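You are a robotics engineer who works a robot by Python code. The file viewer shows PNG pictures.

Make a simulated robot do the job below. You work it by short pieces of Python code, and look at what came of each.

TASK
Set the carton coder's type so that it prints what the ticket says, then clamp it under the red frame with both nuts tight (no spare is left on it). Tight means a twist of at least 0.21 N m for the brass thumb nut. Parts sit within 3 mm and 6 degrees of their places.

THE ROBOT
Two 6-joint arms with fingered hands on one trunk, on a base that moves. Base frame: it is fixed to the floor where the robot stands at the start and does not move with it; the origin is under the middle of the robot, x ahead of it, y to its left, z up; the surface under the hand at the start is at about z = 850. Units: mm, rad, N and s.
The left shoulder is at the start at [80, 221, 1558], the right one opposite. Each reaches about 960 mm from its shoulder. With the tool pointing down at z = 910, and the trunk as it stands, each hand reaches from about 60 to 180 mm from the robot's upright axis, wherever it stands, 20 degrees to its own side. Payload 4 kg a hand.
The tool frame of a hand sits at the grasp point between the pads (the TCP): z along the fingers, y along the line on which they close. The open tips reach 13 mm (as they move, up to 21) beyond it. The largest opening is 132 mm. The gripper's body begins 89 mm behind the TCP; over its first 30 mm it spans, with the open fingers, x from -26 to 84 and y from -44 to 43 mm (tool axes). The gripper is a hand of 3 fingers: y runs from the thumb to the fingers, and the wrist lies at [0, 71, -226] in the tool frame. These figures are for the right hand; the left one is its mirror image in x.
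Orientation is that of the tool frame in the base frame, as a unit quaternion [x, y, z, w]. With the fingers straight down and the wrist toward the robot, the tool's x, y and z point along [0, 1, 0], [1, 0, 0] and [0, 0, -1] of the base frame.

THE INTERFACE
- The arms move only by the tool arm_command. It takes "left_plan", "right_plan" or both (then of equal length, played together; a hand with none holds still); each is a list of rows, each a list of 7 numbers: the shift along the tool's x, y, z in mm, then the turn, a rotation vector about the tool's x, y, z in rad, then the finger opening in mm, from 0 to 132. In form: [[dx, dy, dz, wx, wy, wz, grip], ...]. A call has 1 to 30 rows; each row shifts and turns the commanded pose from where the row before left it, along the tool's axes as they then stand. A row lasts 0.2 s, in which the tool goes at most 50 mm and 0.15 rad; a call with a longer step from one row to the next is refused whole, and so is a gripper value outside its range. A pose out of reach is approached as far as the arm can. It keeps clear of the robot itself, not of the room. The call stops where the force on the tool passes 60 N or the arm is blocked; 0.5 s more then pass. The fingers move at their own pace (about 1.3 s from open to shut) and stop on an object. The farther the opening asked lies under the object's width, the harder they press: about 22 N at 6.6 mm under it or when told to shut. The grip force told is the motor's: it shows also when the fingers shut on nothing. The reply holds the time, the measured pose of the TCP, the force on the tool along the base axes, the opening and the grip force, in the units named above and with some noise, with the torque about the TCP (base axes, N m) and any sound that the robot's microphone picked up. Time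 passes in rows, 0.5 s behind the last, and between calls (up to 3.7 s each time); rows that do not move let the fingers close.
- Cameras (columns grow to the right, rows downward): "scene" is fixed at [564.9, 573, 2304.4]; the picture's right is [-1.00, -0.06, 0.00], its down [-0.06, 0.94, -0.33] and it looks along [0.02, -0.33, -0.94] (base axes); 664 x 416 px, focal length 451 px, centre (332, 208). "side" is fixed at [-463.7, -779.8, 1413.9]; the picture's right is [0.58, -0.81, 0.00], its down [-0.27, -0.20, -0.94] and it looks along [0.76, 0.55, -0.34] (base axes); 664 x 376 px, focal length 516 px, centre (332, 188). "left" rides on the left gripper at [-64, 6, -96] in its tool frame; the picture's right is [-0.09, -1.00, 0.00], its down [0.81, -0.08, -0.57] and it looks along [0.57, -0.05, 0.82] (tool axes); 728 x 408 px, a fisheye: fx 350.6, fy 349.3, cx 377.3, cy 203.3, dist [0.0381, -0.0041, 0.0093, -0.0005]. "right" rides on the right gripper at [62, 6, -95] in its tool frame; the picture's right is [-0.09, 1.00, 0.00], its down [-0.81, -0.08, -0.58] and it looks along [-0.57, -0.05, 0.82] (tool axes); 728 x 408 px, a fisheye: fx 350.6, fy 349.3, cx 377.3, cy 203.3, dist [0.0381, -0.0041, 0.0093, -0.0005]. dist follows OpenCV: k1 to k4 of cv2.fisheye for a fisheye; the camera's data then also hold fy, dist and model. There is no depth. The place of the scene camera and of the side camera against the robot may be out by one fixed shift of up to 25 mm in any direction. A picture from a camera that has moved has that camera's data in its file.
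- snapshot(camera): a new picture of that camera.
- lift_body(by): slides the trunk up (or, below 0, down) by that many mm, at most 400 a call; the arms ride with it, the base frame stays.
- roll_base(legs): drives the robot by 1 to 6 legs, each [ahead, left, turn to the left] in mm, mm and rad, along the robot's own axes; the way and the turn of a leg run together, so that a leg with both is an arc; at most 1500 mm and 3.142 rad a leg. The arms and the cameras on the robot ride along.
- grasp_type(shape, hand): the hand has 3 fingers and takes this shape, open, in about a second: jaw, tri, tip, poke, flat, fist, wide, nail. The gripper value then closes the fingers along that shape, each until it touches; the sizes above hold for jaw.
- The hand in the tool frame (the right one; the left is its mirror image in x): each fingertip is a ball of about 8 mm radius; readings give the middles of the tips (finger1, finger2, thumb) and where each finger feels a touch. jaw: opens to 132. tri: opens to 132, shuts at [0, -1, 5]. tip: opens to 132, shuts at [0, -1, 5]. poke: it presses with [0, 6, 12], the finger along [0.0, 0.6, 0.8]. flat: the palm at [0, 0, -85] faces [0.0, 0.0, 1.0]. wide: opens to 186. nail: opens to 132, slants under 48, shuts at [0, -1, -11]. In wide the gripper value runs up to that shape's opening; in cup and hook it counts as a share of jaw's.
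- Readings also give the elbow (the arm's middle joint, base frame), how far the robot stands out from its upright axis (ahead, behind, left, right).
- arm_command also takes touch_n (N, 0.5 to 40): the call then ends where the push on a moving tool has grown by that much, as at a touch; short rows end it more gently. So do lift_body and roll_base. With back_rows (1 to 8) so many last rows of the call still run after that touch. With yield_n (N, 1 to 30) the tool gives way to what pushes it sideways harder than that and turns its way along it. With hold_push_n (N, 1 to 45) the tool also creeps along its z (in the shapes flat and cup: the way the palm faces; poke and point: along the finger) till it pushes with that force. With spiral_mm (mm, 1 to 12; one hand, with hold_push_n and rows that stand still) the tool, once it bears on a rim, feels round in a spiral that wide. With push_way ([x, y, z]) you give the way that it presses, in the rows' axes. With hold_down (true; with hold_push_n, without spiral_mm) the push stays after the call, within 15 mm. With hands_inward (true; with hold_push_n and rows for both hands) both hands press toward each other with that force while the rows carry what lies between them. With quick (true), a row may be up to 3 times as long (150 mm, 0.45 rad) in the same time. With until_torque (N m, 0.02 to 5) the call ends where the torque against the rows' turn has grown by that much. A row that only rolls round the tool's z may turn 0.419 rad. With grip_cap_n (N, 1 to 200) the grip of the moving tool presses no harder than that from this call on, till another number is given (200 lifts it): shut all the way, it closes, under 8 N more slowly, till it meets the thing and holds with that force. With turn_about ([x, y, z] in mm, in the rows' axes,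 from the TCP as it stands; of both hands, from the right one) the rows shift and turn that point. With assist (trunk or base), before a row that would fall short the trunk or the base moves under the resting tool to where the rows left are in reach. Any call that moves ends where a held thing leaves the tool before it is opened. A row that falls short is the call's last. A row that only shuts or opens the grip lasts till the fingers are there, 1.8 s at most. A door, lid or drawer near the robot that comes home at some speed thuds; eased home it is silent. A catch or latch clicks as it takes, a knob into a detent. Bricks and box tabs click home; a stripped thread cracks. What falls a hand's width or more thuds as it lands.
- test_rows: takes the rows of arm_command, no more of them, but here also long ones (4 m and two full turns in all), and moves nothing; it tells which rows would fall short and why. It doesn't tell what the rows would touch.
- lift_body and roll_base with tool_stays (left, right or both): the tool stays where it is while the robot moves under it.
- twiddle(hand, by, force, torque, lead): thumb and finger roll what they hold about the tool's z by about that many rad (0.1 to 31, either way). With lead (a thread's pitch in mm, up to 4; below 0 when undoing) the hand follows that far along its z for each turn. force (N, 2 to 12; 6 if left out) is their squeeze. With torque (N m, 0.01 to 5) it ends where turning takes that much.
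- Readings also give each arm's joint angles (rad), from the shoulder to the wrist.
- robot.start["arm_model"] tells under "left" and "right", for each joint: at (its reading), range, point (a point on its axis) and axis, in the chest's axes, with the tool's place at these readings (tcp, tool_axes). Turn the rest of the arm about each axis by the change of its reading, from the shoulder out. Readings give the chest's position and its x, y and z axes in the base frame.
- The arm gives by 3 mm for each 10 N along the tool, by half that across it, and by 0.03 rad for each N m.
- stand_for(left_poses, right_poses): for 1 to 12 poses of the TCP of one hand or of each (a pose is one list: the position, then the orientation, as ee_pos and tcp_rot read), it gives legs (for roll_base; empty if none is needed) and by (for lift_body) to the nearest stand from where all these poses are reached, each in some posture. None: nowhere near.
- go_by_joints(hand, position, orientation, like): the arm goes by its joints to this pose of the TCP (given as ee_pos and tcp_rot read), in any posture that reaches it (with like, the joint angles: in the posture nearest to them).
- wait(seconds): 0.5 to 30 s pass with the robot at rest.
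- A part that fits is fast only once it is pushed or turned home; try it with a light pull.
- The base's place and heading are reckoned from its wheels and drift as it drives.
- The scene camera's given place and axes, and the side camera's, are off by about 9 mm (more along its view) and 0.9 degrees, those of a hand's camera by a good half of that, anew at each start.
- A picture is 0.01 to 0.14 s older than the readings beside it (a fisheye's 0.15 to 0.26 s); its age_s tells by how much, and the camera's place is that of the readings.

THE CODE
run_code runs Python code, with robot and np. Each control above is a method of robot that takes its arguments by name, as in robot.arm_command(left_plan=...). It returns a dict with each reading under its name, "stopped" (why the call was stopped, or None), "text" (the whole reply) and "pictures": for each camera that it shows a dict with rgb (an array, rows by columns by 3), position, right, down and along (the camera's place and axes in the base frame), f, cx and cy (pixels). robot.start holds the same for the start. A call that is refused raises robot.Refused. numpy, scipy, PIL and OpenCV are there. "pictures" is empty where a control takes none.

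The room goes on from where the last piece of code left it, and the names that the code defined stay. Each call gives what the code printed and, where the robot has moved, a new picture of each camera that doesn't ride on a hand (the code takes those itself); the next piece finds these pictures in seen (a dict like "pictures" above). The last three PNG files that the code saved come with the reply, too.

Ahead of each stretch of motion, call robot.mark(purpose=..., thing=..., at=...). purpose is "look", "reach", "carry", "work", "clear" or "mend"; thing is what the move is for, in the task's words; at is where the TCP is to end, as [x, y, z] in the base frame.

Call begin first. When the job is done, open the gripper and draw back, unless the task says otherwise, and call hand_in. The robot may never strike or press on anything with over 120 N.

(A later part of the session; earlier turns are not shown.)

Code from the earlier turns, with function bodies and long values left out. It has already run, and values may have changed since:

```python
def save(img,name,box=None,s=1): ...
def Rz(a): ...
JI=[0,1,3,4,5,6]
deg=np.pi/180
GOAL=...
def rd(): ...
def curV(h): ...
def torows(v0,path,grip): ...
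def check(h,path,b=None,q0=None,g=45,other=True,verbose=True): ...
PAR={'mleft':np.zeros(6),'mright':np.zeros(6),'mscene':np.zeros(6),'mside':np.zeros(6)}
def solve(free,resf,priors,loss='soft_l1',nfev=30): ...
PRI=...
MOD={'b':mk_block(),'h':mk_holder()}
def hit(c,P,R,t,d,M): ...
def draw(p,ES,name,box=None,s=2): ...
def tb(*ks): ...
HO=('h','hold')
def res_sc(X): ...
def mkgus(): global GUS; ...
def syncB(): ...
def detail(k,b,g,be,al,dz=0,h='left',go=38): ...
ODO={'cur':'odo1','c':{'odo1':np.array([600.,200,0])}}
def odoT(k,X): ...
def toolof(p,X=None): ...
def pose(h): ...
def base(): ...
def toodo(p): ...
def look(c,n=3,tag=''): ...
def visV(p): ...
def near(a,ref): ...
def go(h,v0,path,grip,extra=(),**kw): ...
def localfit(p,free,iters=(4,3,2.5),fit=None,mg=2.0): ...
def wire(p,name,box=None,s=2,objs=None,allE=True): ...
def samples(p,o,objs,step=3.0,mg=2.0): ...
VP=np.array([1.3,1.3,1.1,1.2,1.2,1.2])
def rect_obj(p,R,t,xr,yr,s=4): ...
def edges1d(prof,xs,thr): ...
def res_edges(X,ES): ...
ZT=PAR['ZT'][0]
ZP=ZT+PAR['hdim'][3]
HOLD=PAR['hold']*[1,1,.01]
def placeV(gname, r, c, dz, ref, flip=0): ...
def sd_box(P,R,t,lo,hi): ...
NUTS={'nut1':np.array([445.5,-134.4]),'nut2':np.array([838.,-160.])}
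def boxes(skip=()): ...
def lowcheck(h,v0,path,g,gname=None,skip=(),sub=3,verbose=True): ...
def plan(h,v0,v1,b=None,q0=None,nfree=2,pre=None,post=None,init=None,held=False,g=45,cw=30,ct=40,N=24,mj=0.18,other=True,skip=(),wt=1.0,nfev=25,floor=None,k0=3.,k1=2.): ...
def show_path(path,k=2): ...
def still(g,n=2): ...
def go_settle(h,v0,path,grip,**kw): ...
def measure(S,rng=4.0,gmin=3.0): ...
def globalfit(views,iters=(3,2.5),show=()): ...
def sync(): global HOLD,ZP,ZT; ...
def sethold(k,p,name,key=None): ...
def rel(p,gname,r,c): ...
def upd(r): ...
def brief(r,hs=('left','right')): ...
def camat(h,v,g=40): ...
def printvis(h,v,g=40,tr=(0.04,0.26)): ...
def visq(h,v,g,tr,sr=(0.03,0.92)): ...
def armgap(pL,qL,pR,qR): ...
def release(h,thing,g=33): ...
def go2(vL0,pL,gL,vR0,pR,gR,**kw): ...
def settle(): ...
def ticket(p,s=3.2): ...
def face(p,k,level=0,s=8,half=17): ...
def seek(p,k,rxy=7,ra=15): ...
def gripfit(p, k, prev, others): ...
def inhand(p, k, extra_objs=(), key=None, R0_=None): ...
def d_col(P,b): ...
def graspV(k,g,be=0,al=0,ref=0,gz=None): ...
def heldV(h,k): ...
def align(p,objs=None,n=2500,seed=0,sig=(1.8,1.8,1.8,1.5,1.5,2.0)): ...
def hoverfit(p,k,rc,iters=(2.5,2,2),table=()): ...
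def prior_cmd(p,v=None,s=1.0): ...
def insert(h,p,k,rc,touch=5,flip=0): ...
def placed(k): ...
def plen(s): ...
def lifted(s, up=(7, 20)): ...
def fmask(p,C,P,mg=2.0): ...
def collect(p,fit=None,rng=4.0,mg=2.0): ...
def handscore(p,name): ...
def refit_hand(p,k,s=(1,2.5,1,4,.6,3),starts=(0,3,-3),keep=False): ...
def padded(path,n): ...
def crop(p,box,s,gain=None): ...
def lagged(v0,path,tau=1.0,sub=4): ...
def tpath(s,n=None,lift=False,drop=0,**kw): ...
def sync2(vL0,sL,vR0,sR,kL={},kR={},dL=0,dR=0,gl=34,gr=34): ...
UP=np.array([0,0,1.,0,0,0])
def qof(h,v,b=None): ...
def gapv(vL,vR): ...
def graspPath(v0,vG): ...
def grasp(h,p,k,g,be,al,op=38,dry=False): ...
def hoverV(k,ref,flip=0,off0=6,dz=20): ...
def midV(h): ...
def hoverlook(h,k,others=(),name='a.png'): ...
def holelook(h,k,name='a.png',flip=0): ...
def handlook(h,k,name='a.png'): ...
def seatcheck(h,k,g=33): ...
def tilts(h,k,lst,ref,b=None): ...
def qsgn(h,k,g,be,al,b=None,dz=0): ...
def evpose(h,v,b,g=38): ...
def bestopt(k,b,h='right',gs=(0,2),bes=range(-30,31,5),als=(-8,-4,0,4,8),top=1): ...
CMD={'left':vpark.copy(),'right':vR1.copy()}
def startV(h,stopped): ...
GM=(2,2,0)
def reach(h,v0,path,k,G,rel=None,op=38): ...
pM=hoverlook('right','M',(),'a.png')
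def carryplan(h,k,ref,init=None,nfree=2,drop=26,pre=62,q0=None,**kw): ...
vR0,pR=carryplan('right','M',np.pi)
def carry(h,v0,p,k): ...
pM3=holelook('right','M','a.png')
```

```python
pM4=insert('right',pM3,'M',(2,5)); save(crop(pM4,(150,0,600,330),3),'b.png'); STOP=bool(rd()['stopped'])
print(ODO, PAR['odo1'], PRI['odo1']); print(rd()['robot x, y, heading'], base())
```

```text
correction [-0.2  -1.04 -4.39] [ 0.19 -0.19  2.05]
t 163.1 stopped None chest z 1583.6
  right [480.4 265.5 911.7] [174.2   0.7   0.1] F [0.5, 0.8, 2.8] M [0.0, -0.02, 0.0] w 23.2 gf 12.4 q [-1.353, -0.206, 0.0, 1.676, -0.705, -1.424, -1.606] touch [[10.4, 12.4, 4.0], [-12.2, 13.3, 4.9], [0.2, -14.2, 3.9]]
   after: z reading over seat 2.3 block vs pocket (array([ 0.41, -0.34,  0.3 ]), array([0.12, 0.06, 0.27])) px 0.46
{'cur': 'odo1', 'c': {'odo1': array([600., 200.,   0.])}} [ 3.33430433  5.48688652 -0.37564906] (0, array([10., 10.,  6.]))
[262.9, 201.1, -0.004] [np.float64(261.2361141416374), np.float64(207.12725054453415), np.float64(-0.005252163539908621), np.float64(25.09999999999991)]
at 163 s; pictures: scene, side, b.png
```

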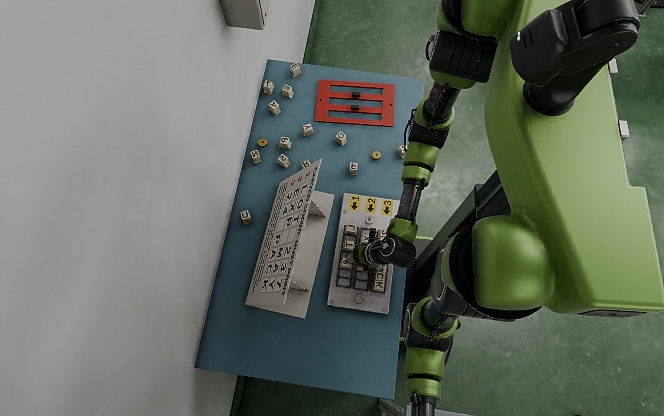

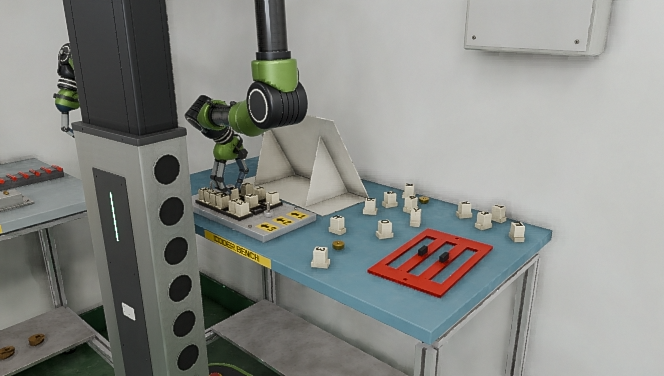

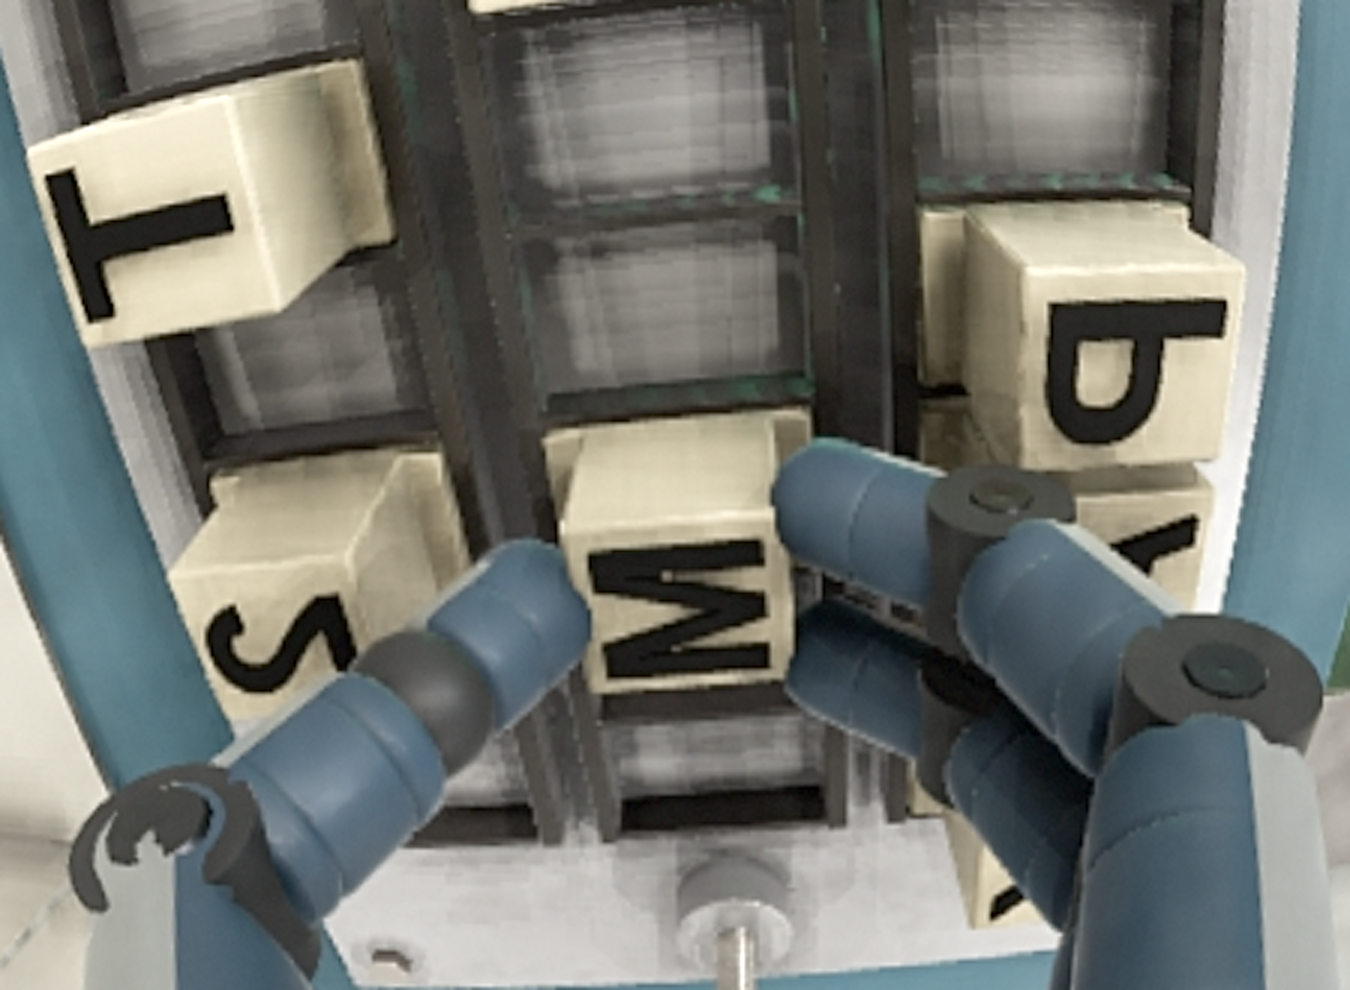

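```python
placed('M')
STUD={'A':np.r_[HOLD[:2],0]+Rz(HOLD[2])@[0,-128,0],'B':np.r_[HOLD[:2],0]+Rz(HOLD[2])@[0,128,0]}
def fmt(e): return None if e is None else (round(float(e[0]),2),int(e[1]),int(e[2]),int(e[3]),round(float(e[4]),1))
for b in ([230,-30,0,-25],[240,-10,0,-25],[240,0,0,-10],[250,0,0,-25],[230,-10,0,-10]):
    print(b)
    for k,gs,bes,als in [('3',(2,),(-5,0,5),(-6,-3,0)),('7',(2,),(-20,-15,-10),(-6,0,6)),('A1',(0,),(-5,0),(0,)),('Y',(2,),(0,),(0,)),('E',(2,),(0,),(0,)),('P1',(2,),(0,),(0,)),('O',(2,),(0,),(0,-3))]:
        print('  ',k,bestopt(k,b,gs=gs,bes=bes,als=als))
    print('   frame',fmt(evpose('right',np.array([526,-346,ZT+25,89*deg,0,0]),b,80)),fmt(evpose('right',np.array([*HOLD[:2],ZP+45,HOLD[2]+np.pi,0,0]),b,70)))
    for nm,c in [('A',STUD['A']),('B',STUD['B'])]:
        print('   stud',nm,[(y,fmt(evpose('right',np.array([c[0],c[1],ZP+30,y*deg,0,0]),b))) for y in (145,175,205)])
    for nm,c in NUTS.items():
        print('   ',nm,[(y,fmt(evpose('right',np.array([c[0],c[1],ZT+12,y*deg,0,0]),b))) for y in (90,120,150)])
```

```text
[230, -30, 0, -25]
   3 [(25, 2, 0, 5, 0, 0.24, 0.26, 470, 69, 103, 1.4, -1.7)]
   7 [(21, 2, 0, -10, 0, 0.48, 0.51, 7, 71, 102, -1.4, -1.6)]
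   A1 [(10, 0, 0, 0, 0, 0.67, 0.24, 15, 52, 113, -2.3, 1.3)]
   Y [(23, 2, 0, 0, 0, 0.24, 0.25, 145, 116, 87, 2.8, -1.6)]
   E [(25, 2, 0, 0, 0, 0.58, 0.38, 50, 107, 74, 1.9, -1.8)]
   P1 [(29, 2, 0, 0, 0, 0.32, 0.4, 69, 106, 73, -2.7, -1.7)]
   O [(30, 2, 0, 0, 0, 0.49, 0.47, 266, 64, 84, -2.0, -1.8)]
   frame (0.47, 310, 240, 41, -1.7) (0.41, 391, 99, 77, -1.7)
   stud A [(145, (0.08, 401, 101, 78, -1.4)), (175, (0.39, 394, 98, 90, -1.8)), (205, (0.55, 401, 103, 106, -2.2))]
   stud B [(145, None), (175, None), (205, None)]
    nut1 [(90, (-0.13, 402, 135, 133, -0.8)), (120, (0.11, 407, 169, 137, -1.1)), (150, (0.42, 395, 188, 131, -1.5))]
    nut2 [(90, (0.22, 6, 114, 158, -1.2)), (120, (0.54, 6, 115, 151, -1.7)), (150, (0.72, -6, 116, 147, -2.2))]
[240, -10, 0, -25]
   3 [(25, 2, 0, 0, 0, 0.25, 0.53, 462, 70, 101, 1.3, -1.7)]
   7 [(21, 2, 0, -10, 0, 0.5, 0.56, 7, 71, 98, -1.4, -1.6)]
   A1 [(12, 0, 0, -5, 0, 0.62, 0.23, 17, 53, 112, -2.4, 1.3)]
   Y [(24, 2, 0, 0, 0, 0.32, 0.46, 145, 116, 79, 2.7, -1.6)]
   E [(25, 2, 0, 0, 0, 0.55, 0.36, 50, 107, 80, 1.8, -1.8)]
   P1 [(28, 2, 0, 0, 0, 0.27, 0.38, 69, 106, 69, -2.7, -1.7)]
   O [(30, 2, 0, 0, 0, 0.46, 0.45, 266, 64, 81, -2.0, -1.8)]
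   frame (0.5, 310, 240, 27, -1.7) (0.38, 391, 99, 72, -1.7)
   stud A [(145, (0.06, 401, 101, 84, -1.4)), (175, (0.38, 394, 98, 100, -1.8)), (205, (0.54, 401, 103, 106, -2.2))]
   stud B [(145, None), (175, None), (205, (0.33, 401, 119, 89, -2.0))]
    nut1 [(90, (-0.1, 402, 135, 136, -0.8)), (120, (0.13, 407, 169, 137, -1.1)), (150, (0.45, 395, 188, 128, -1.4))]
    nut2 [(90, (0.36, 7, 109, 156, -1.3)), (120, (0.63, 6, 111, 150, -1.7)), (150, (0.74, -6, 116, 145, -2.3))]
[240, 0, 0, -10]
   3 [(26, 2, 0, 5, 0, 0.21, 0.46, 470, 69, 30, 0.9, -1.7)]
   7 [(21, 2, 0, -10, 0, 0.55, 0.57, 7, 71, 97, -1.4, -1.6)]
   A1 [(12, 0, 0, -5, 0, 0.61, 0.25, 17, 53, 113, -2.4, 1.3)]
   Y [(24, 2, 0, 0, 0, 0.37, 0.45, 145, 116, 79, 2.6, -1.6)]
   E [(25, 2, 0, 0, 0, 0.58, 0.39, 50, 107, 84, 1.8, -1.7)]
   P1 [(28, 2, 0, 0, 0, 0.26, 0.41, 69, 106, 69, -2.7, -1.7)]
   O [(30, 2, 0, 0, 0, 0.5, 0.48, 266, 64, 82, -2.1, -1.8)]
   frame (0.55, 310, 240, 22, -1.8) (0.41, 391, 99, 70, -1.7)
   stud A [(145, (0.09, 401, 101, 87, -1.3)), (175, (0.42, 394, 98, 102, -1.7)), (205, (0.55, 401, 103, 107, -2.2))]
   stud B [(145, None), (175, None), (205, (0.32, 401, 119, 89, -2.0))]
    nut1 [(90, (-0.04, 402, 135, 135, -0.8)), (120, (0.19, 407, 169, 139, -1.1)), (150, (0.48, 395, 188, 130, -1.4))]
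    nut2 [(90, (0.28, 7, 110, 157, -1.3)), (120, (0.57, 6, 110, 150, -1.7)), (150, (0.73, -6, 116, 146, -2.3))]
[250, 0, 0, -25]
   3 [(26, 2, 0, 0, 0, 0.22, 0.5, 462, 70, 81, 1.2, -1.7)]
   7 [(21, 2, 0, -10, 0, 0.5, 0.55, 7, 71, 93, -1.4, -1.6)]
   A1 [(12, 0, 0, -5, 0, 0.59, 0.21, 17, 52, 112, -2.4, 1.4)]
   Y [(24, 2, 0, 0, 0, 0.36, 0.44, 145, 116, 73, 2.6, -1.6)]
   E [(25, 2, 0, 0, 0, 0.53, 0.34, 50, 107, 84, 1.8, -1.7)]
   P1 [(28, 2, 0, 0, 0, 0.25, 0.36, 69, 106, 67, -2.8, -1.7)]
   O [(30, 2, 0, 0, 0, 0.44, 0.43, 266, 64, 80, -2.1, -1.8)]
   frame (0.49, 310, 240, 18, -1.8) (0.36, 391, 99, 68, -1.7)
   stud A [(145, (0.04, 401, 101, 89, -1.4)), (175, (0.36, 394, 98, 99, -1.7)), (205, (0.52, 401, 103, 105, -2.2))]
   stud B [(145, None), (175, None), (205, (0.43, 401, 119, 84, -2.0))]
    nut1 [(90, (-0.09, 402, 135, 137, -0.7)), (120, (0.13, 407, 168, 134, -1.1)), (150, (0.43, 395, 188, 121, -1.4))]
    nut2 [(90, (0.34, 8, 105, 154, -1.3)), (120, (0.63, 6, 108, 148, -1.8)), (150, (0.72, -6, 116, 144, -2.3))]
[230, -10, 0, -10]
   3 [(26, 2, 0, 0, 0, 0.29, 0.52, 462, 70, 103, 1.3, -1.7)]
   7 [(21, 2, 0, -10, 0, 0.54, 0.57, 7, 71, 103, -1.4, -1.6)]
   A1 [(10, 0, 0, 0, 0, 0.65, 0.29, 15, 52, 114, -2.4, 1.3)]
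   Y [(24, 2, 0, 0, 0, 0.33, 0.35, 145, 116, 86, 2.7, -1.6)]
   E [(25, 2, 0, 0, 0, 0.6, 0.41, 50, 107, 80, 1.8, -1.7)]
   P1 [(28, 2, 0, 0, 0, 0.28, 0.43, 69, 106, 71, -2.7, -1.7)]
   O [(30, 2, 0, 0, 0, 0.52, 0.5, 266, 64, 83, -2.0, -1.8)]
   frame (0.56, 310, 240, 31, -1.7) (0.43, 391, 99, 75, -1.7)
   stud A [(145, (0.11, 401, 101, 83, -1.4)), (175, (0.43, 394, 98, 100, -1.8)), (205, (0.57, 401, 103, 108, -2.2))]
   stud B [(145, None), (175, None), (205, (0.17, 401, 119, 95, -2.0))]
    nut1 [(90, (-0.05, 402, 135, 134, -0.8)), (120, (0.19, 407, 169, 140, -1.1)), (150, (0.5, 395, 188, 133, -1.5))]
    nut2 [(90, (0.12, 6, 114, 159, -1.2)), (120, (0.49, 6, 113, 152, -1.7)), (150, (0.67, -6, 116, 148, -2.2))]
at 163 s; pictures: none, as the robot has not moved
```

```python
B2=np.array([235,-15,0,-15.]); b=np.array(base()); dB=B2-b; print(b,dB)
G3=(2,0,-3); vh3=graspV('3',*G3,-1)+UP*48; vpre=vh3-np.r_[dB[0],dB[1],dB[3],0,0,0]; print(vh3,vpre)
tilts('right','3',[(2,0,0),(2,0,-3),(2,0,-6),(2,4,-3),(2,-4,-3)],-1,b=list(B2))
vR0=startV('right',STOP)
sR=plan('right',vR0,vpre,pre=[0,0,45],post=None,init=[[490,240,950,2.2,0,-.1],[500,190,950,1.1,0,-.45],[460,130,960,0,0,-.35]],held=False,g=36,other=True,floor=ZP+52)
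pR=tpath(sR,lift=True,wmax=.149); qs,_=check('right',pR,g=36); lowcheck('right',vR0,pR,31); lowcheck('right',vR0,lagged(vR0,pR),36)
print(np.c_[pR[:,:3].round(),(pR[:,3:]/deg).round(),np.round(qs,2)[:,JI]])
```

```text
[261.23611414 207.12725054  -0.00525216  25.1       ] [ -26.23611414 -222.12725054    0.00525216  -40.1       ]
[ 351.10151579 -151.55352438  935.89003675   -1.15660879    0.           -0.05235988] [377.33762994  70.57372617 975.99003675  -1.15660879   0.          -0.05235988]
2 0 0 yaw -66.0 [(0.33, 1, 462, 237), (0.27, 1, 462, 232), (0.52, 2, 339, 67), (0.56, 4, 339, 90)] {} {'M': 2.4, '2b': 2.9}
2 0 -3 yaw -66.0 [(0.32, 1, 464, 235), (0.27, 1, 464, 231), (0.52, 2, 337, 66), (0.57, 4, 337, 85)] {} {'M': 3.4, '2b': 3.1}
2 0 -6 yaw -66.0 [(0.33, 1, 467, 233), (0.28, 1, 467, 230), (0.51, 2, 335, 65), (0.57, 4, 335, 80)] {} {'M': 4.1, '2b': 3.2}
2 4 -3 yaw -66.0 [(0.28, 1, 471, 244), (0.23, 1, 471, 237), (0.39, 2, 337, 66), (0.54, 4, 337, 86)] {} {'M': 3.7, '2b': 3.0}
2 -4 -3 yaw -66.0 [(0.37, 1, 455, 226), (0.32, 1, 454, 226), (0.59, 0, 337, 66), (0.59, 0, 337, 85)] {} {'M': 2.3, '2b': 3.2}
right rows 33 joint margins [0.51 0.28 0.32 2.17 0.17 1.36] max dq [0.06 0.04 0.04 0.06 0.08 0.16] 
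  clear wall/ticket/column/table/other [395. 117. 106.  51. 100.] at [0 0 0 0 2] q end [-0.49 -0.87  0.    2.24  0.66 -1.37  1.51]
  near: {('hand', 'M'): (2.3, 0.7), ('hand', 'C'): (3.0, 0.0), ('hand', 'P2'): (3.3, 0.0), ('hand', '2b'): (4.0, 0.0), ('hand', 'A2'): (2.4, 0.0)}
  near: {('hand', 'M'): (4.8, 1.0), ('hand', 'C'): (1.3, 0.0), ('hand', 'P2'): (1.7, 0.0), ('hand', '2b'): (2.1, 0.0), ('hand', 'A2'): (0.7, 0.0)}
[[479.   265.   915.   174.     1.    -0.    -1.35  -0.21   1.7   -0.7   -1.44  -1.62]
 [479.   265.   928.   174.     1.    -0.    -1.35  -0.22   1.75  -0.69  -1.47  -1.64]
 [477.   259.   935.   170.     1.    -1.    -1.34  -0.23   1.78  -0.68  -1.52  -1.61]
 [474.   247.   941.   162.     0.    -3.    -1.31  -0.25   1.82  -0.64  -1.6   -1.53]
 [471.   235.   944.   154.    -0.    -5.    -1.28  -0.27   1.85  -0.6   -1.66  -1.44]
 [468.   223.   945.   146.    -1.    -7.    -1.25  -0.29   1.87  -0.56  -1.72  -1.34]
 [465.   212.   945.   138.    -1.    -9.    -1.22  -0.32   1.9   -0.52  -1.76  -1.23]
 [462.   200.   944.   129.    -2.   -10.    -1.19  -0.35   1.92  -0.47  -1.79  -1.12]
 [459.   189.   943.   121.    -2.   -12.    -1.16  -0.38   1.95  -0.42  -1.81  -1.  ]
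 [456.   178.   942.   113.    -3.   -14.    -1.13  -0.42   1.97  -0.38  -1.82  -0.88]
 [453.   168.   941.   104.    -3.   -15.    -1.11  -0.46   1.99  -0.33  -1.83  -0.75]
 [450.   158.   941.    96.    -3.   -16.    -1.09  -0.49   2.01  -0.28  -1.83  -0.61]
 [447.   148.   940.    88.    -4.   -17.    -1.07  -0.52   2.03  -0.23  -1.83  -0.47]
 [444.   139.   940.    79.    -4.   -18.    -1.07  -0.55   2.04  -0.18  -1.83  -0.32]
 [441.   131.   941.    71.    -4.   -19.    -1.07  -0.58   2.06  -0.13  -1.83  -0.17]
 [438.   123.   941.    62.    -4.   -19.    -1.07  -0.6    2.07  -0.07  -1.83  -0.02]
 [435.   116.   942.    54.    -4.   -19.    -1.07  -0.61   2.08  -0.02  -1.83   0.14]
 [432.   110.   944.    45.    -4.   -19.    -1.08  -0.62   2.09   0.04  -1.83   0.29]
 [428.   104.   945.    37.    -4.   -19.    -1.07  -0.63   2.09   0.09  -1.83   0.44]
 [425.    99.   947.    29.    -4.   -18.    -1.06  -0.64   2.1    0.15  -1.83   0.58]
 [421.    95.   949.    20.    -4.   -17.    -1.04  -0.64   2.11   0.21  -1.82   0.71]
 [418.    92.   952.    12.    -4.   -16.    -1.01  -0.64   2.12   0.26  -1.82   0.82]
 [414.    89.   954.     4.    -3.   -15.    -0.97  -0.65   2.13   0.32  -1.8    0.93]
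 [410.    86.   957.    -4.    -3.   -13.    -0.92  -0.65   2.14   0.37  -1.78   1.03]
 [407.    84.   960.   -13.    -3.   -12.    -0.87  -0.67   2.15   0.42  -1.76   1.11]
 [403.    82.   963.   -21.    -2.   -10.    -0.81  -0.68   2.16   0.47  -1.72   1.19]
 [398.    80.   965.   -29.    -2.    -8.    -0.75  -0.71   2.18   0.51  -1.68   1.26]
 [394.    78.   968.   -37.    -2.    -7.    -0.68  -0.73   2.19   0.55  -1.63   1.32]
 [390.    77.   971.   -45.    -1.    -5.    -0.62  -0.77   2.21   0.59  -1.58   1.37]
 [385.    75.   973.   -54.    -1.    -4.    -0.56  -0.81   2.22   0.62  -1.51   1.42]
 [381.    73.   975.   -60.    -0.    -3.    -0.52  -0.84   2.23   0.64  -1.44   1.46]
 [379.    71.   976.   -64.    -0.    -3.    -0.5   -0.86   2.24   0.66  -1.39   1.49]
 [377.    71.   976.   -66.     0.    -3.    -0.49  -0.87   2.24   0.66  -1.37   1.51]]
at 163 s; pictures: none, as the robot has not moved
```

```python
pR=tpath(sR,lift=True,wmax=.175); print(len(pR)); qs,_=check('right',pR,g=36); lowcheck('right',vR0,lagged(vR0,pR),31)
print(robot.test_rows(right_plan=torows(vR0,pR,36))['text'][:100])
release('right','type block M',31)
robot.mark(purpose='reach',thing='type block 3',at=toodo(graspV('3',*G3)))
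r=go('right',vR0,pR,np.r_[31,31,31,np.full(len(pR)-3,38)],quick=True); brief(r,['right'])
th=b[2]; leg=Rz(-th)@[dB[0],dB[1],0]
if not r['stopped']:
    r=upd(robot.roll_base(legs=[[float(leg[0]),float(leg[1]),float(dB[2])]])); print(r['text'][:300])
    PAR['odo2']=PAR['odo1'].copy(); ODO['c']['odo2']=ODO['c']['odo1'].copy(); PRI['odo2']=(PAR['odo1'].copy(),np.array([8,8,5.])); ODO['cur']='odo2'
    print(base(),curV('right'))
```

```text
29
right rows 29 joint margins [0.51 0.28 0.32 2.17 0.17 1.36] max dq [0.07 0.04 0.04 0.07 0.09 0.18] 
  clear wall/ticket/column/table/other [395. 117. 106.  51. 100.] at [0 0 0 0 2] q end [-0.49 -0.87  0.    2.24  0.66 -1.37  1.51]
  near: {('hand', 'M'): (2.3, 1.0), ('hand', 'C'): (3.0, 0.0), ('hand', 'P2'): (3.3, 0.0), ('hand', '2b'): (4.0, 0.0), ('hand', 'A2'): (2.4, 0.0)}
every row is in reach
right fingertips at the last pose, as now bent (base frame): [[394.0, 52.0, 97
t 170.8 stopped None chest z 1583.7
  right [377.5  69.6 976.5] [-66.2   0.2  -3.1] F [0.2, 0.2, -0.2] M [-0.03, -0.01, 0.01] w 37.4 gf 0.0 q [-0.504, -0.869, 0.0, 2.238, 0.66, -1.356, 1.513] touch None
time_s: 173.1
left_ee_pos: [328.2, 562.9, 1017.5]
left_tcp_rot: [0.725, 0.676, 0.055, 0.123]
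left_contact_force: [-1.1, -0.1, -0.1]
left_moment: [-0.01, -0.02, -0.02]
left_gripper_width: 32.4
left_grasp_force: 0.1
left_shape: tri
left_fingertips: [[-11.8, 22.8, 4.9], [12.5, 22.6, 5.2], [-0.1, -24.4,
[np.float64(237.6577464738087), np.float64(-15.16739969622904), np.float64(0.002747836460091379), np.float64(26.0)] [ 353.78910516 -149.90092077  976.7          -1.14461229    0.00307755   -0.05183384]
at 173 s; pictures: scene, side
```

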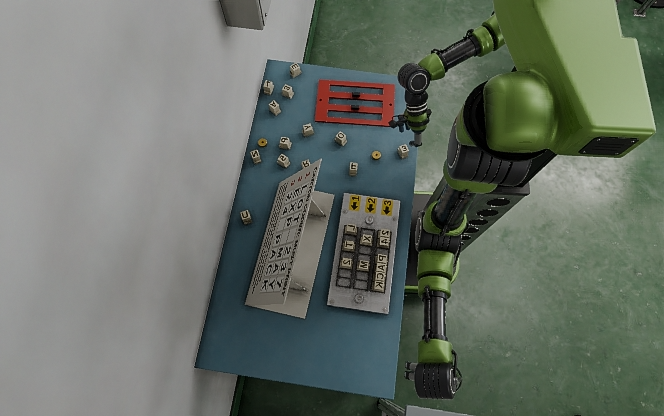

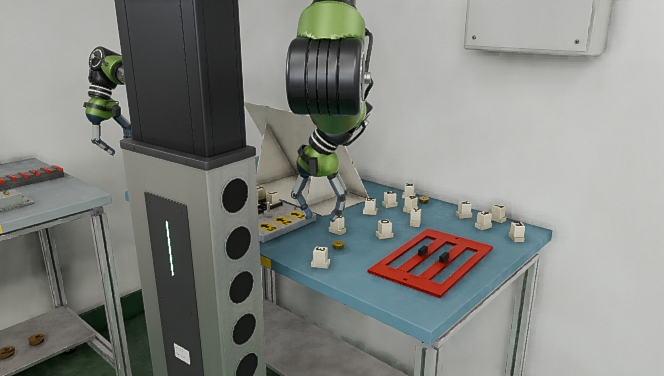

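```python
pD=look('right'); pDL=look('left')
r=upd(robot.lift_body(by=-41)); brief(r,['right']); settle()
CMD['right']=vh3.copy(); p3=look('right'); p3L=look('left')
save(crop(pD,(0,0,728,408),2),'a.png'); save(crop(p3,(0,0,728,408),2),'b.png'); save(crop(p3L,(0,0,728,408),2),'c.png'); print(base())
```

```text
t 174.2 stopped None chest z 1542.4
  right [ 354.9 -149.1  937.2] [-65.6   0.3  -3.1] F [0.0, -0.1, 0.0] M [0.0, 0.01, -0.01] w 37.4 gf 0.0 q [-0.508, -0.871, 0.0, 2.238, 0.66, -1.354, 1.513] touch None
[np.float64(237.16187900438894), np.float64(-11.866776201679684), np.float64(0.002747836460091379), np.float64(-16.0)]
at 175 s; pictures: scene, side, a.png, b.png, c.png
```

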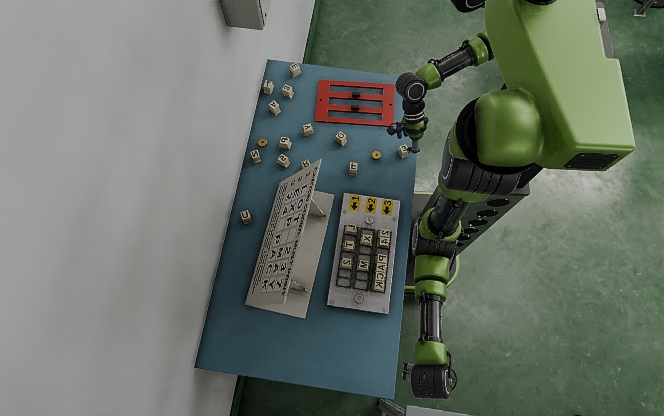

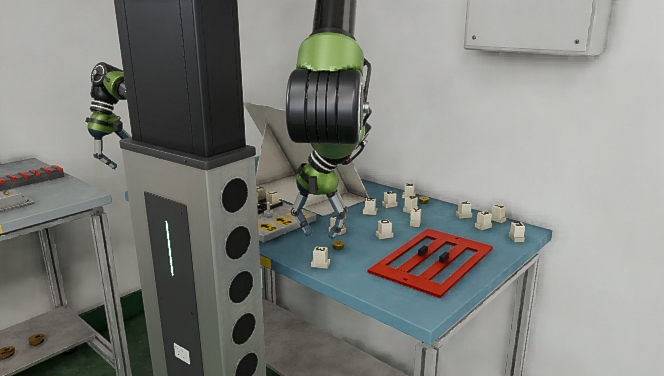

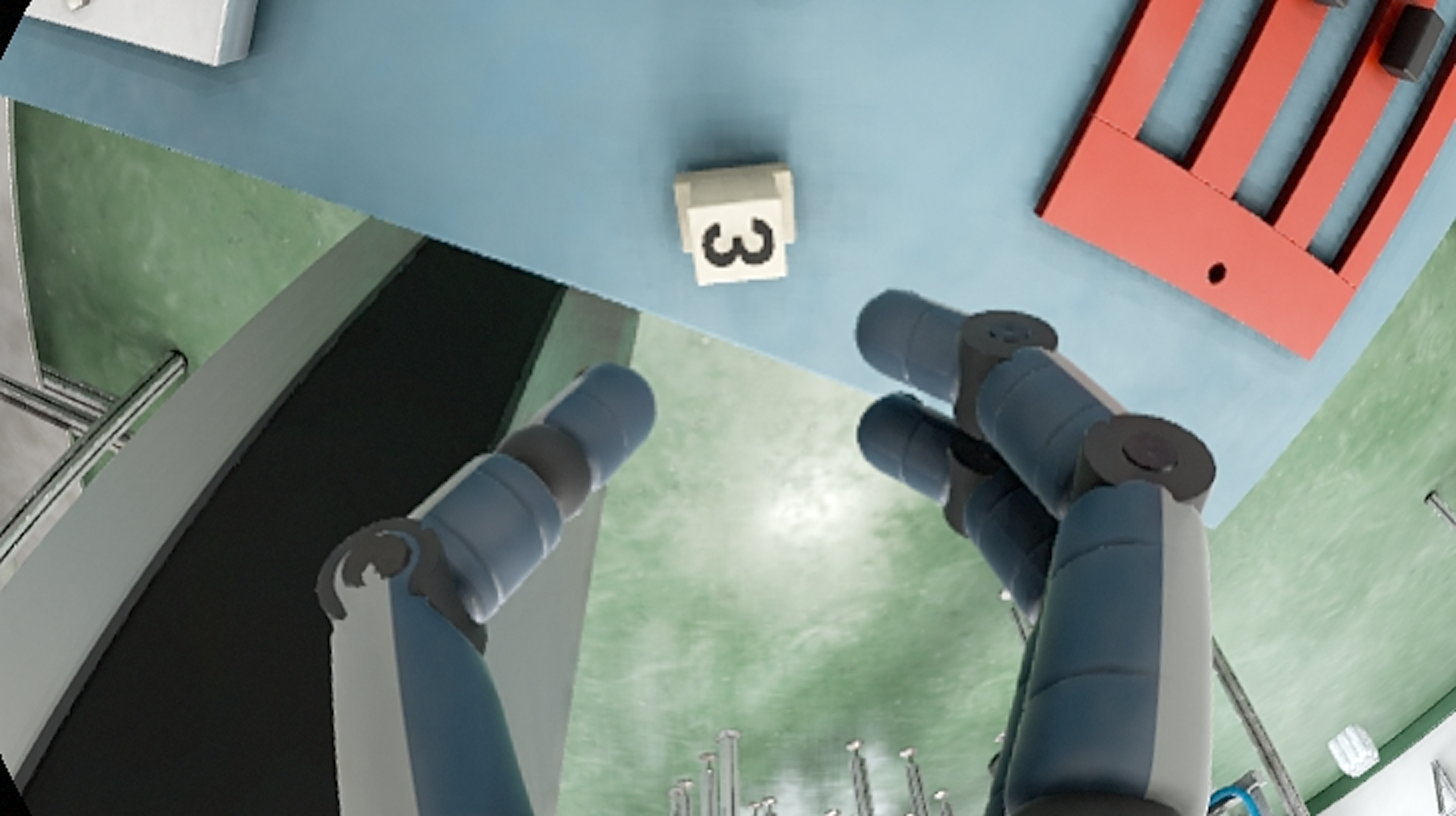

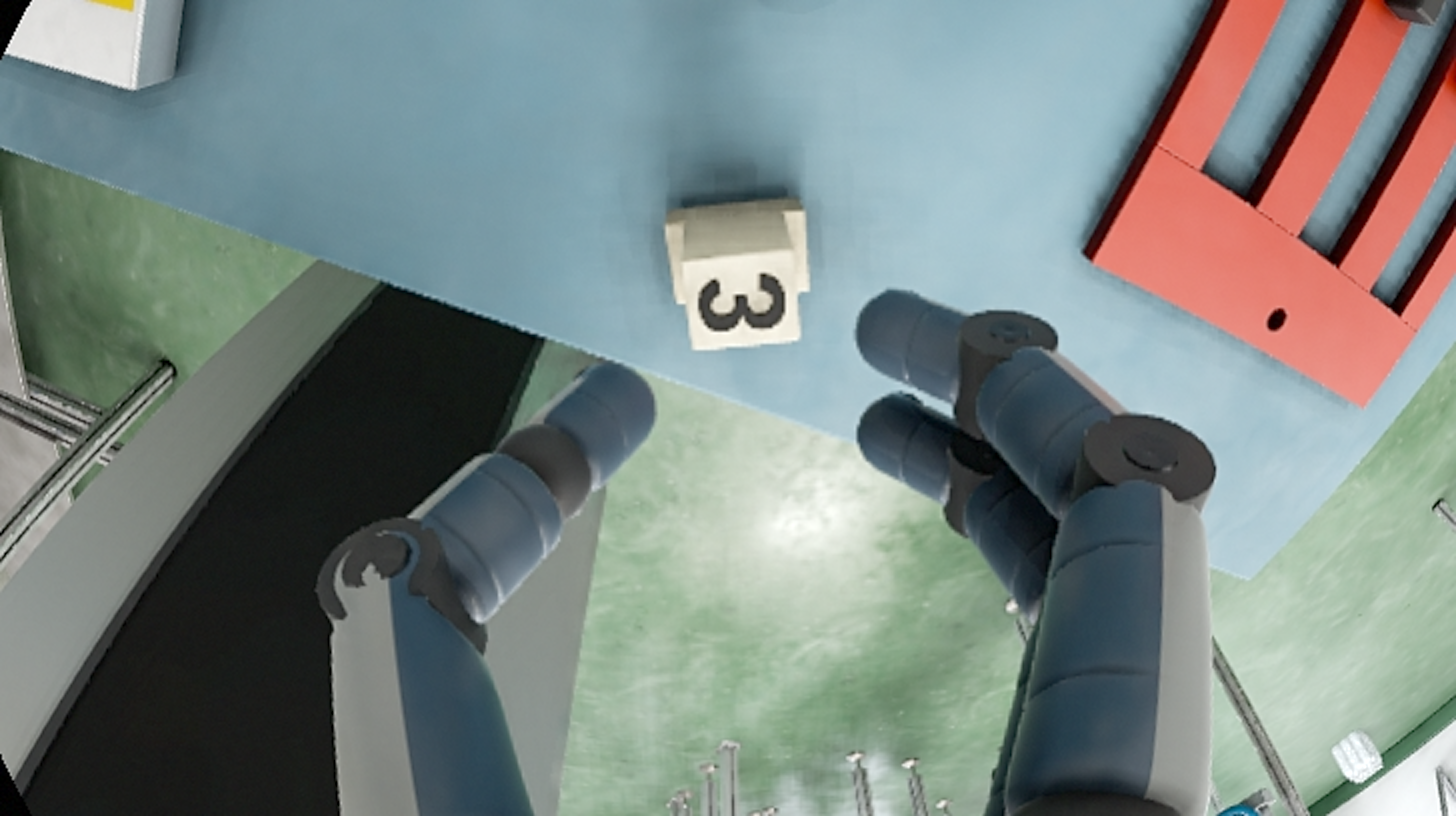

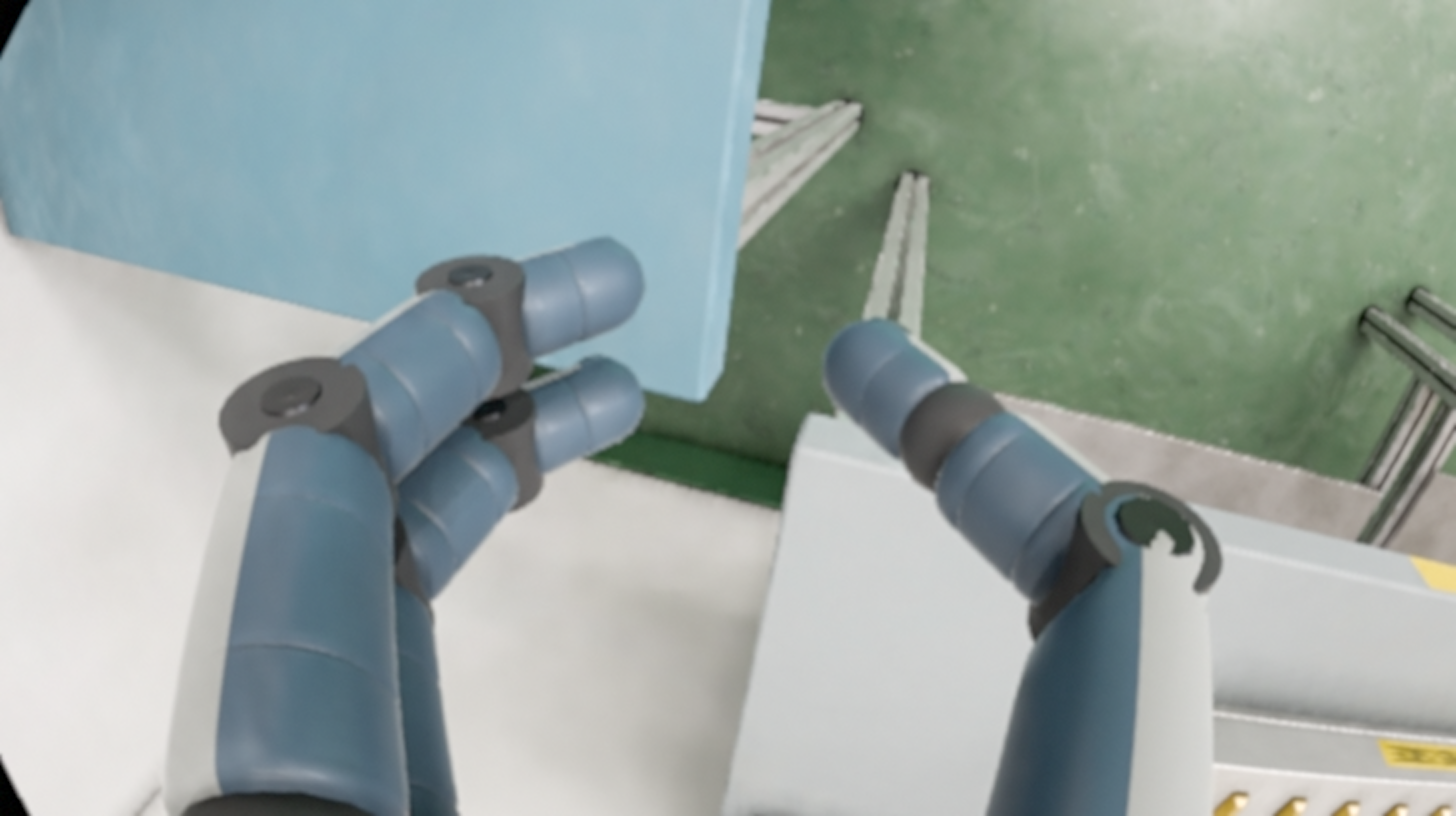

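```python
q3=PAR['b_3'].copy(); PAR[p3['id']]=np.zeros(6); prior_cmd(p3,curV('right'),s=1.0)
seek(p3,'3'); d=PAR['b_3']-q3; print('apparent shift',d)
PAR['odo2'][:2]-=d[:2]; PAR['b_3'][:2]=q3[:2]; PRI['b_3']=(q3.copy(),np.array([1.5,1.5,4.]))
prior_cmd(p3,curV('right'),s=1.0)
for p in (p3,pD): p['objs']=tb('3')+[HO]
PAR[pD['id']]=np.zeros(6); PRI[pD['id']]=(0,VP)
for rng in (6,4,2.5):
    ES=collect(p3,rng=rng)+collect(pD,rng=rng); solve(['odo2','b_3',p3['id'],pD['id']],lambda X:res_edges(X,ES)*0.6,PRI,nfev=8)
print(PAR['odo2'],PAR['b_3'],PAR[p3['id']].round(1),PAR[pD['id']].round(1)); draw(p3,ES,'a.png'); syncB()
grasp('right',p3,'3',*G3,dry=True)
print(MOD['b'].keys() if isinstance(MOD['b'],dict) else type(MOD['b']))
```

```text
3 score 0.76 shift [3.  4.2 0. ]
apparent shift [3.   4.25 0.  ]
[ 1.04702207  0.46192577 -0.42189444] [ 351.65693744 -153.42774014  198.5147914 ] [ 0.4 -1.9 -0.4 -0.5  0.6 -0.5] [ 0.1  0.6 -0.9 -0.4  0.4  0.2]
   to grasp [ -1.1   1.6 -48.8] [-0.6 -0.2  0.1]
right rows 5 joint margins [1.38 0.28 0.34 2.18 0.65 1.51] max dq [0.03 0.02 0.05 0.01 0.03 0.02] 
  clear wall/ticket/column/table/other [464. 234. 115.  24. 309.] at [0 0 2 4 0] q end [-0.49 -0.83  0.    2.09  0.68 -1.28  1.44]
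  near: {('hand', '3'): (5.2, 3.7)}
dict_keys(['E', 'K', 'Bx'])
at 175 s; pictures: a.png
```

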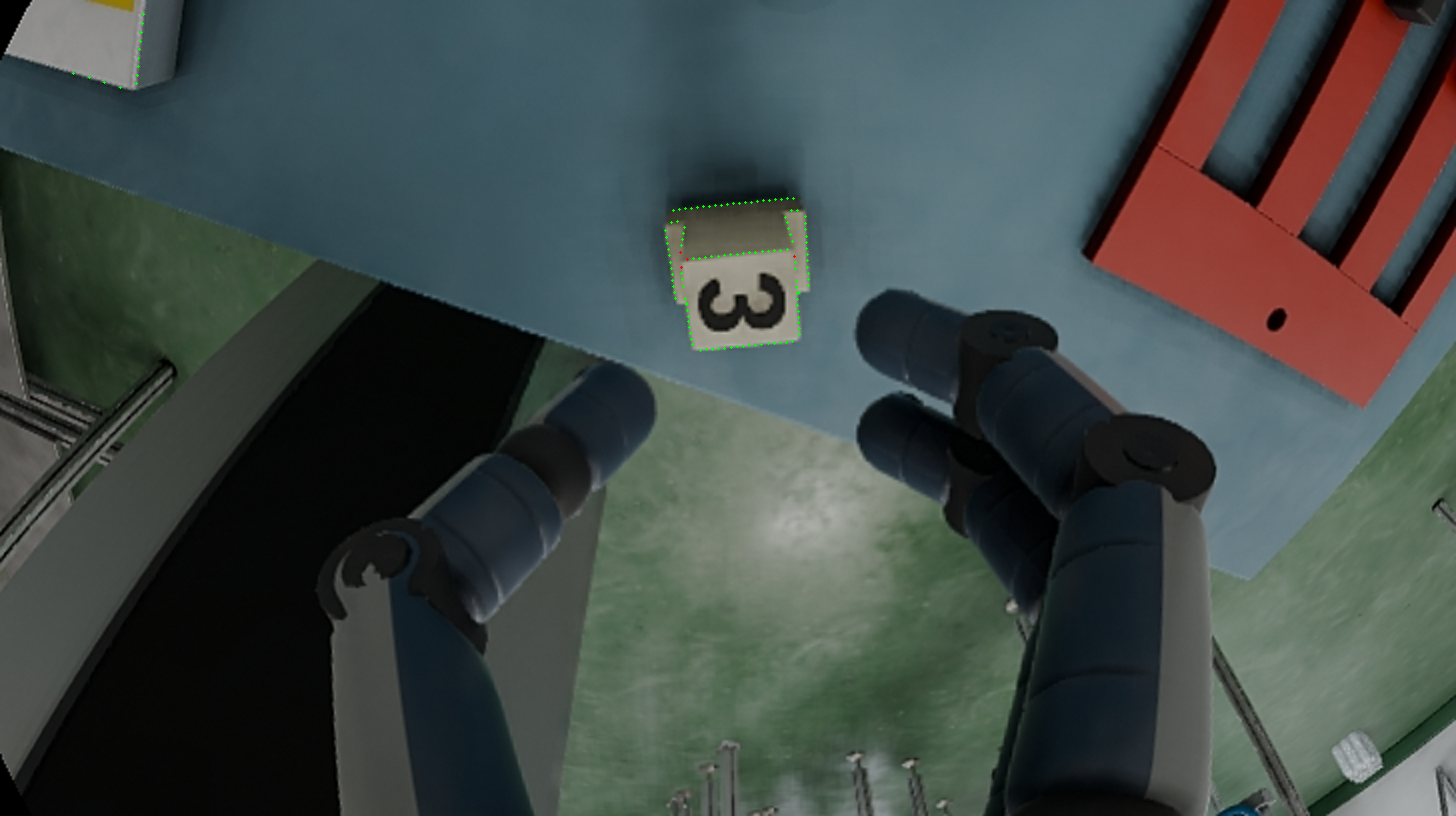

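```python
r=grasp('right',p3,'3',*G3); p32=handlook('right','3')
def carryplan(h,k,ref,init=None,nfree=2,drop=26,pre=62,q0=None,wmax=.149,**kw):
    v0=heldV(h,k); v1=hoverV(k,ref); two=v1[2]-placeV('g_'+k,*GOAL[k],0,ref)[2]>40; drop=0 if two else drop
    s=plan(h,v0,v1+UP*drop,pre=pre if np.ndim(pre) else [0,0,pre],post=[0,0,28],init=init,held=True,g=28,other=True,floor=ZP+56,nfree=nfree,**kw)
    while True:
        p=tpath(s,lift=True,drop=drop,wmax=wmax)
        if len(p)<=30 or wmax>.23: break
        wmax+=.005
    print('wmax',round(wmax,3)); qs,_=check(h,p,g=28); check(h,lagged(v0,p),g=28); lowcheck(h,v0,p,26,'g_'+k,skip=(k,)); lowcheck(h,v0,lagged(v0,p),26,'g_'+k,skip=(k,))
    print(np.c_[p[:,:3].round(),(p[:,3:]/deg).round(),np.round(qs,2)[:,JI]][::2])
    rows=torows(v0,p,12)
    if len(p)<=30: print(robot.test_rows(**{h+'_plan':rows})['text'].split('fingertips')[0][:300])
    return v0,p
def needquick(v0,p):
    R_=np.array(torows(v0,p,12)); return dict(quick=True) if (np.linalg.norm(R_[:,3:6],axis=1).max()>.1499 or np.linalg.norm(R_[:,:3],axis=1).max()>49.9) else {}
def carry(h,v0,p,k):
    robot.mark(purpose='carry',thing='type block '+k[0],at=toodo(p[-1]))
    r=go(h,v0,p,12,**needquick(v0,p)); brief(r,[h]); settle(); CMD[h]=p[-1].copy()
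vR0,pR=carryplan('right','3',np.pi,init=[[390,-90,970,-.3,0,-.25],[440,30,960,1.0,0,-.45],[490,170,965,2.2,0,-.2]]); seatcheck('right','3',31)
```

```text
to grasp [ -1.1   1.6 -48.8] [-0.6 -0.2  0.1]
t 177.0 stopped None chest z 1542.5
  right [ 351.6 -152.   887. ] [-66.1   0.1  -3.2] F [0.19, -0.19, 0.21] M [0.01, -0.01, -0.01] w 23.5 gf 11.7 q [-0.538, -0.82, 0.0, 2.072, 0.681, -1.241, 1.47] touch [[12.1, 14.3, 4.5], [-12.2, 14.2, 4.7], [0.0, -13.6, 3.4]]
    ('g', 'g_3') 293 / 303 median px 0.29 inl 0.85
   in hand 3 [-0.57  0.14  5.7   2.55  0.5   0.11] from [0.   0.15 7.37]
wmax 0.199
right rows 30 joint margins [0.6  0.29 0.19 2.19 0.17 1.28] max dq [0.21 0.1  0.15 0.08 0.1  0.25] 
  clear wall/ticket/column/table/other [335.  52.  95.  29.  20.] at [21 21 19  0 28] q end [-1.27  0.53  0.    0.9  -0.62 -1.34 -1.66]
right rows 34 joint margins [0.6  0.3  0.2  2.18 0.16 1.3 ] max dq [0.15 0.1  0.14 0.07 0.09 0.25] 
  clear wall/ticket/column/table/other [336.  53.  95.  26.  20.] at [22 22 20  0 33] q end [-1.27  0.53  0.    0.9  -0.62 -1.34 -1.66]
  near: {('load', '2b'): (8.6, 30.0), ('hand', '2b'): (9.4, 30.0), ('load', 'walls'): (9.0, 30.0)}
  near: {('load', '2b'): (6.3, 27.7), ('hand', '2b'): (9.4, 34.0), ('load', 'walls'): (9.1, 34.0)}
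[[ 351.   -153.    893.    -66.      0.     -3.     -0.5    -0.84    2.11    0.68   -1.28    1.45]
 [ 353.   -149.    928.    -63.      0.     -4.     -0.58   -0.86    2.22    0.65   -1.34    1.53]
 [ 364.   -125.    975.    -41.      2.    -10.     -0.93   -0.78    2.35    0.53   -1.5     1.63]
 [ 377.    -99.    992.    -20.      3.    -16.     -1.12   -0.68    2.37    0.43   -1.68    1.5 ]
 [ 390.    -71.    993.      2.      3.    -22.     -1.23   -0.61    2.34    0.33   -1.79    1.25]
 [ 405.    -41.    985.     24.      3.    -27.     -1.27   -0.56    2.29    0.2    -1.84    0.89]
 [ 422.     -8.    974.     46.      1.    -32.     -1.22   -0.51    2.22    0.08   -1.83    0.44]
 [ 443.     30.    966.     68.     -1.    -34.     -1.13   -0.42    2.13   -0.02   -1.83   -0.06]
 [ 467.     74.    965.     91.     -3.    -33.     -1.06   -0.26    2.01   -0.1    -1.84   -0.54]
 [ 491.    124.    967.    113.     -4.    -29.     -1.05   -0.07    1.85   -0.2    -1.83   -0.95]
 [ 512.    179.    971.    135.     -5.    -23.     -1.1     0.14    1.63   -0.31   -1.78   -1.3 ]
 [ 527.    237.    974.    156.     -3.    -14.     -1.18    0.34    1.37   -0.45   -1.66   -1.58]
 [ 536.    287.    963.    173.     -1.     -6.     -1.26    0.49    1.09   -0.59   -1.47   -1.72]
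 [ 537.    293.    944.    175.     -0.     -4.     -1.27    0.52    0.99   -0.61   -1.4    -1.7 ]
 [ 537.    293.    927.    175.     -0.     -4.     -1.27    0.53    0.92   -0.62   -1.35   -1.67]]
every row is in reach
right 
   at the seat {('hand', 'M'): (3.3, 1.0), ('hand', '2b'): (2.4, 0.3), ('hand', 'walls'): (10.9, 1.0)}
at 177 s; pictures: scene, side, a.png
```

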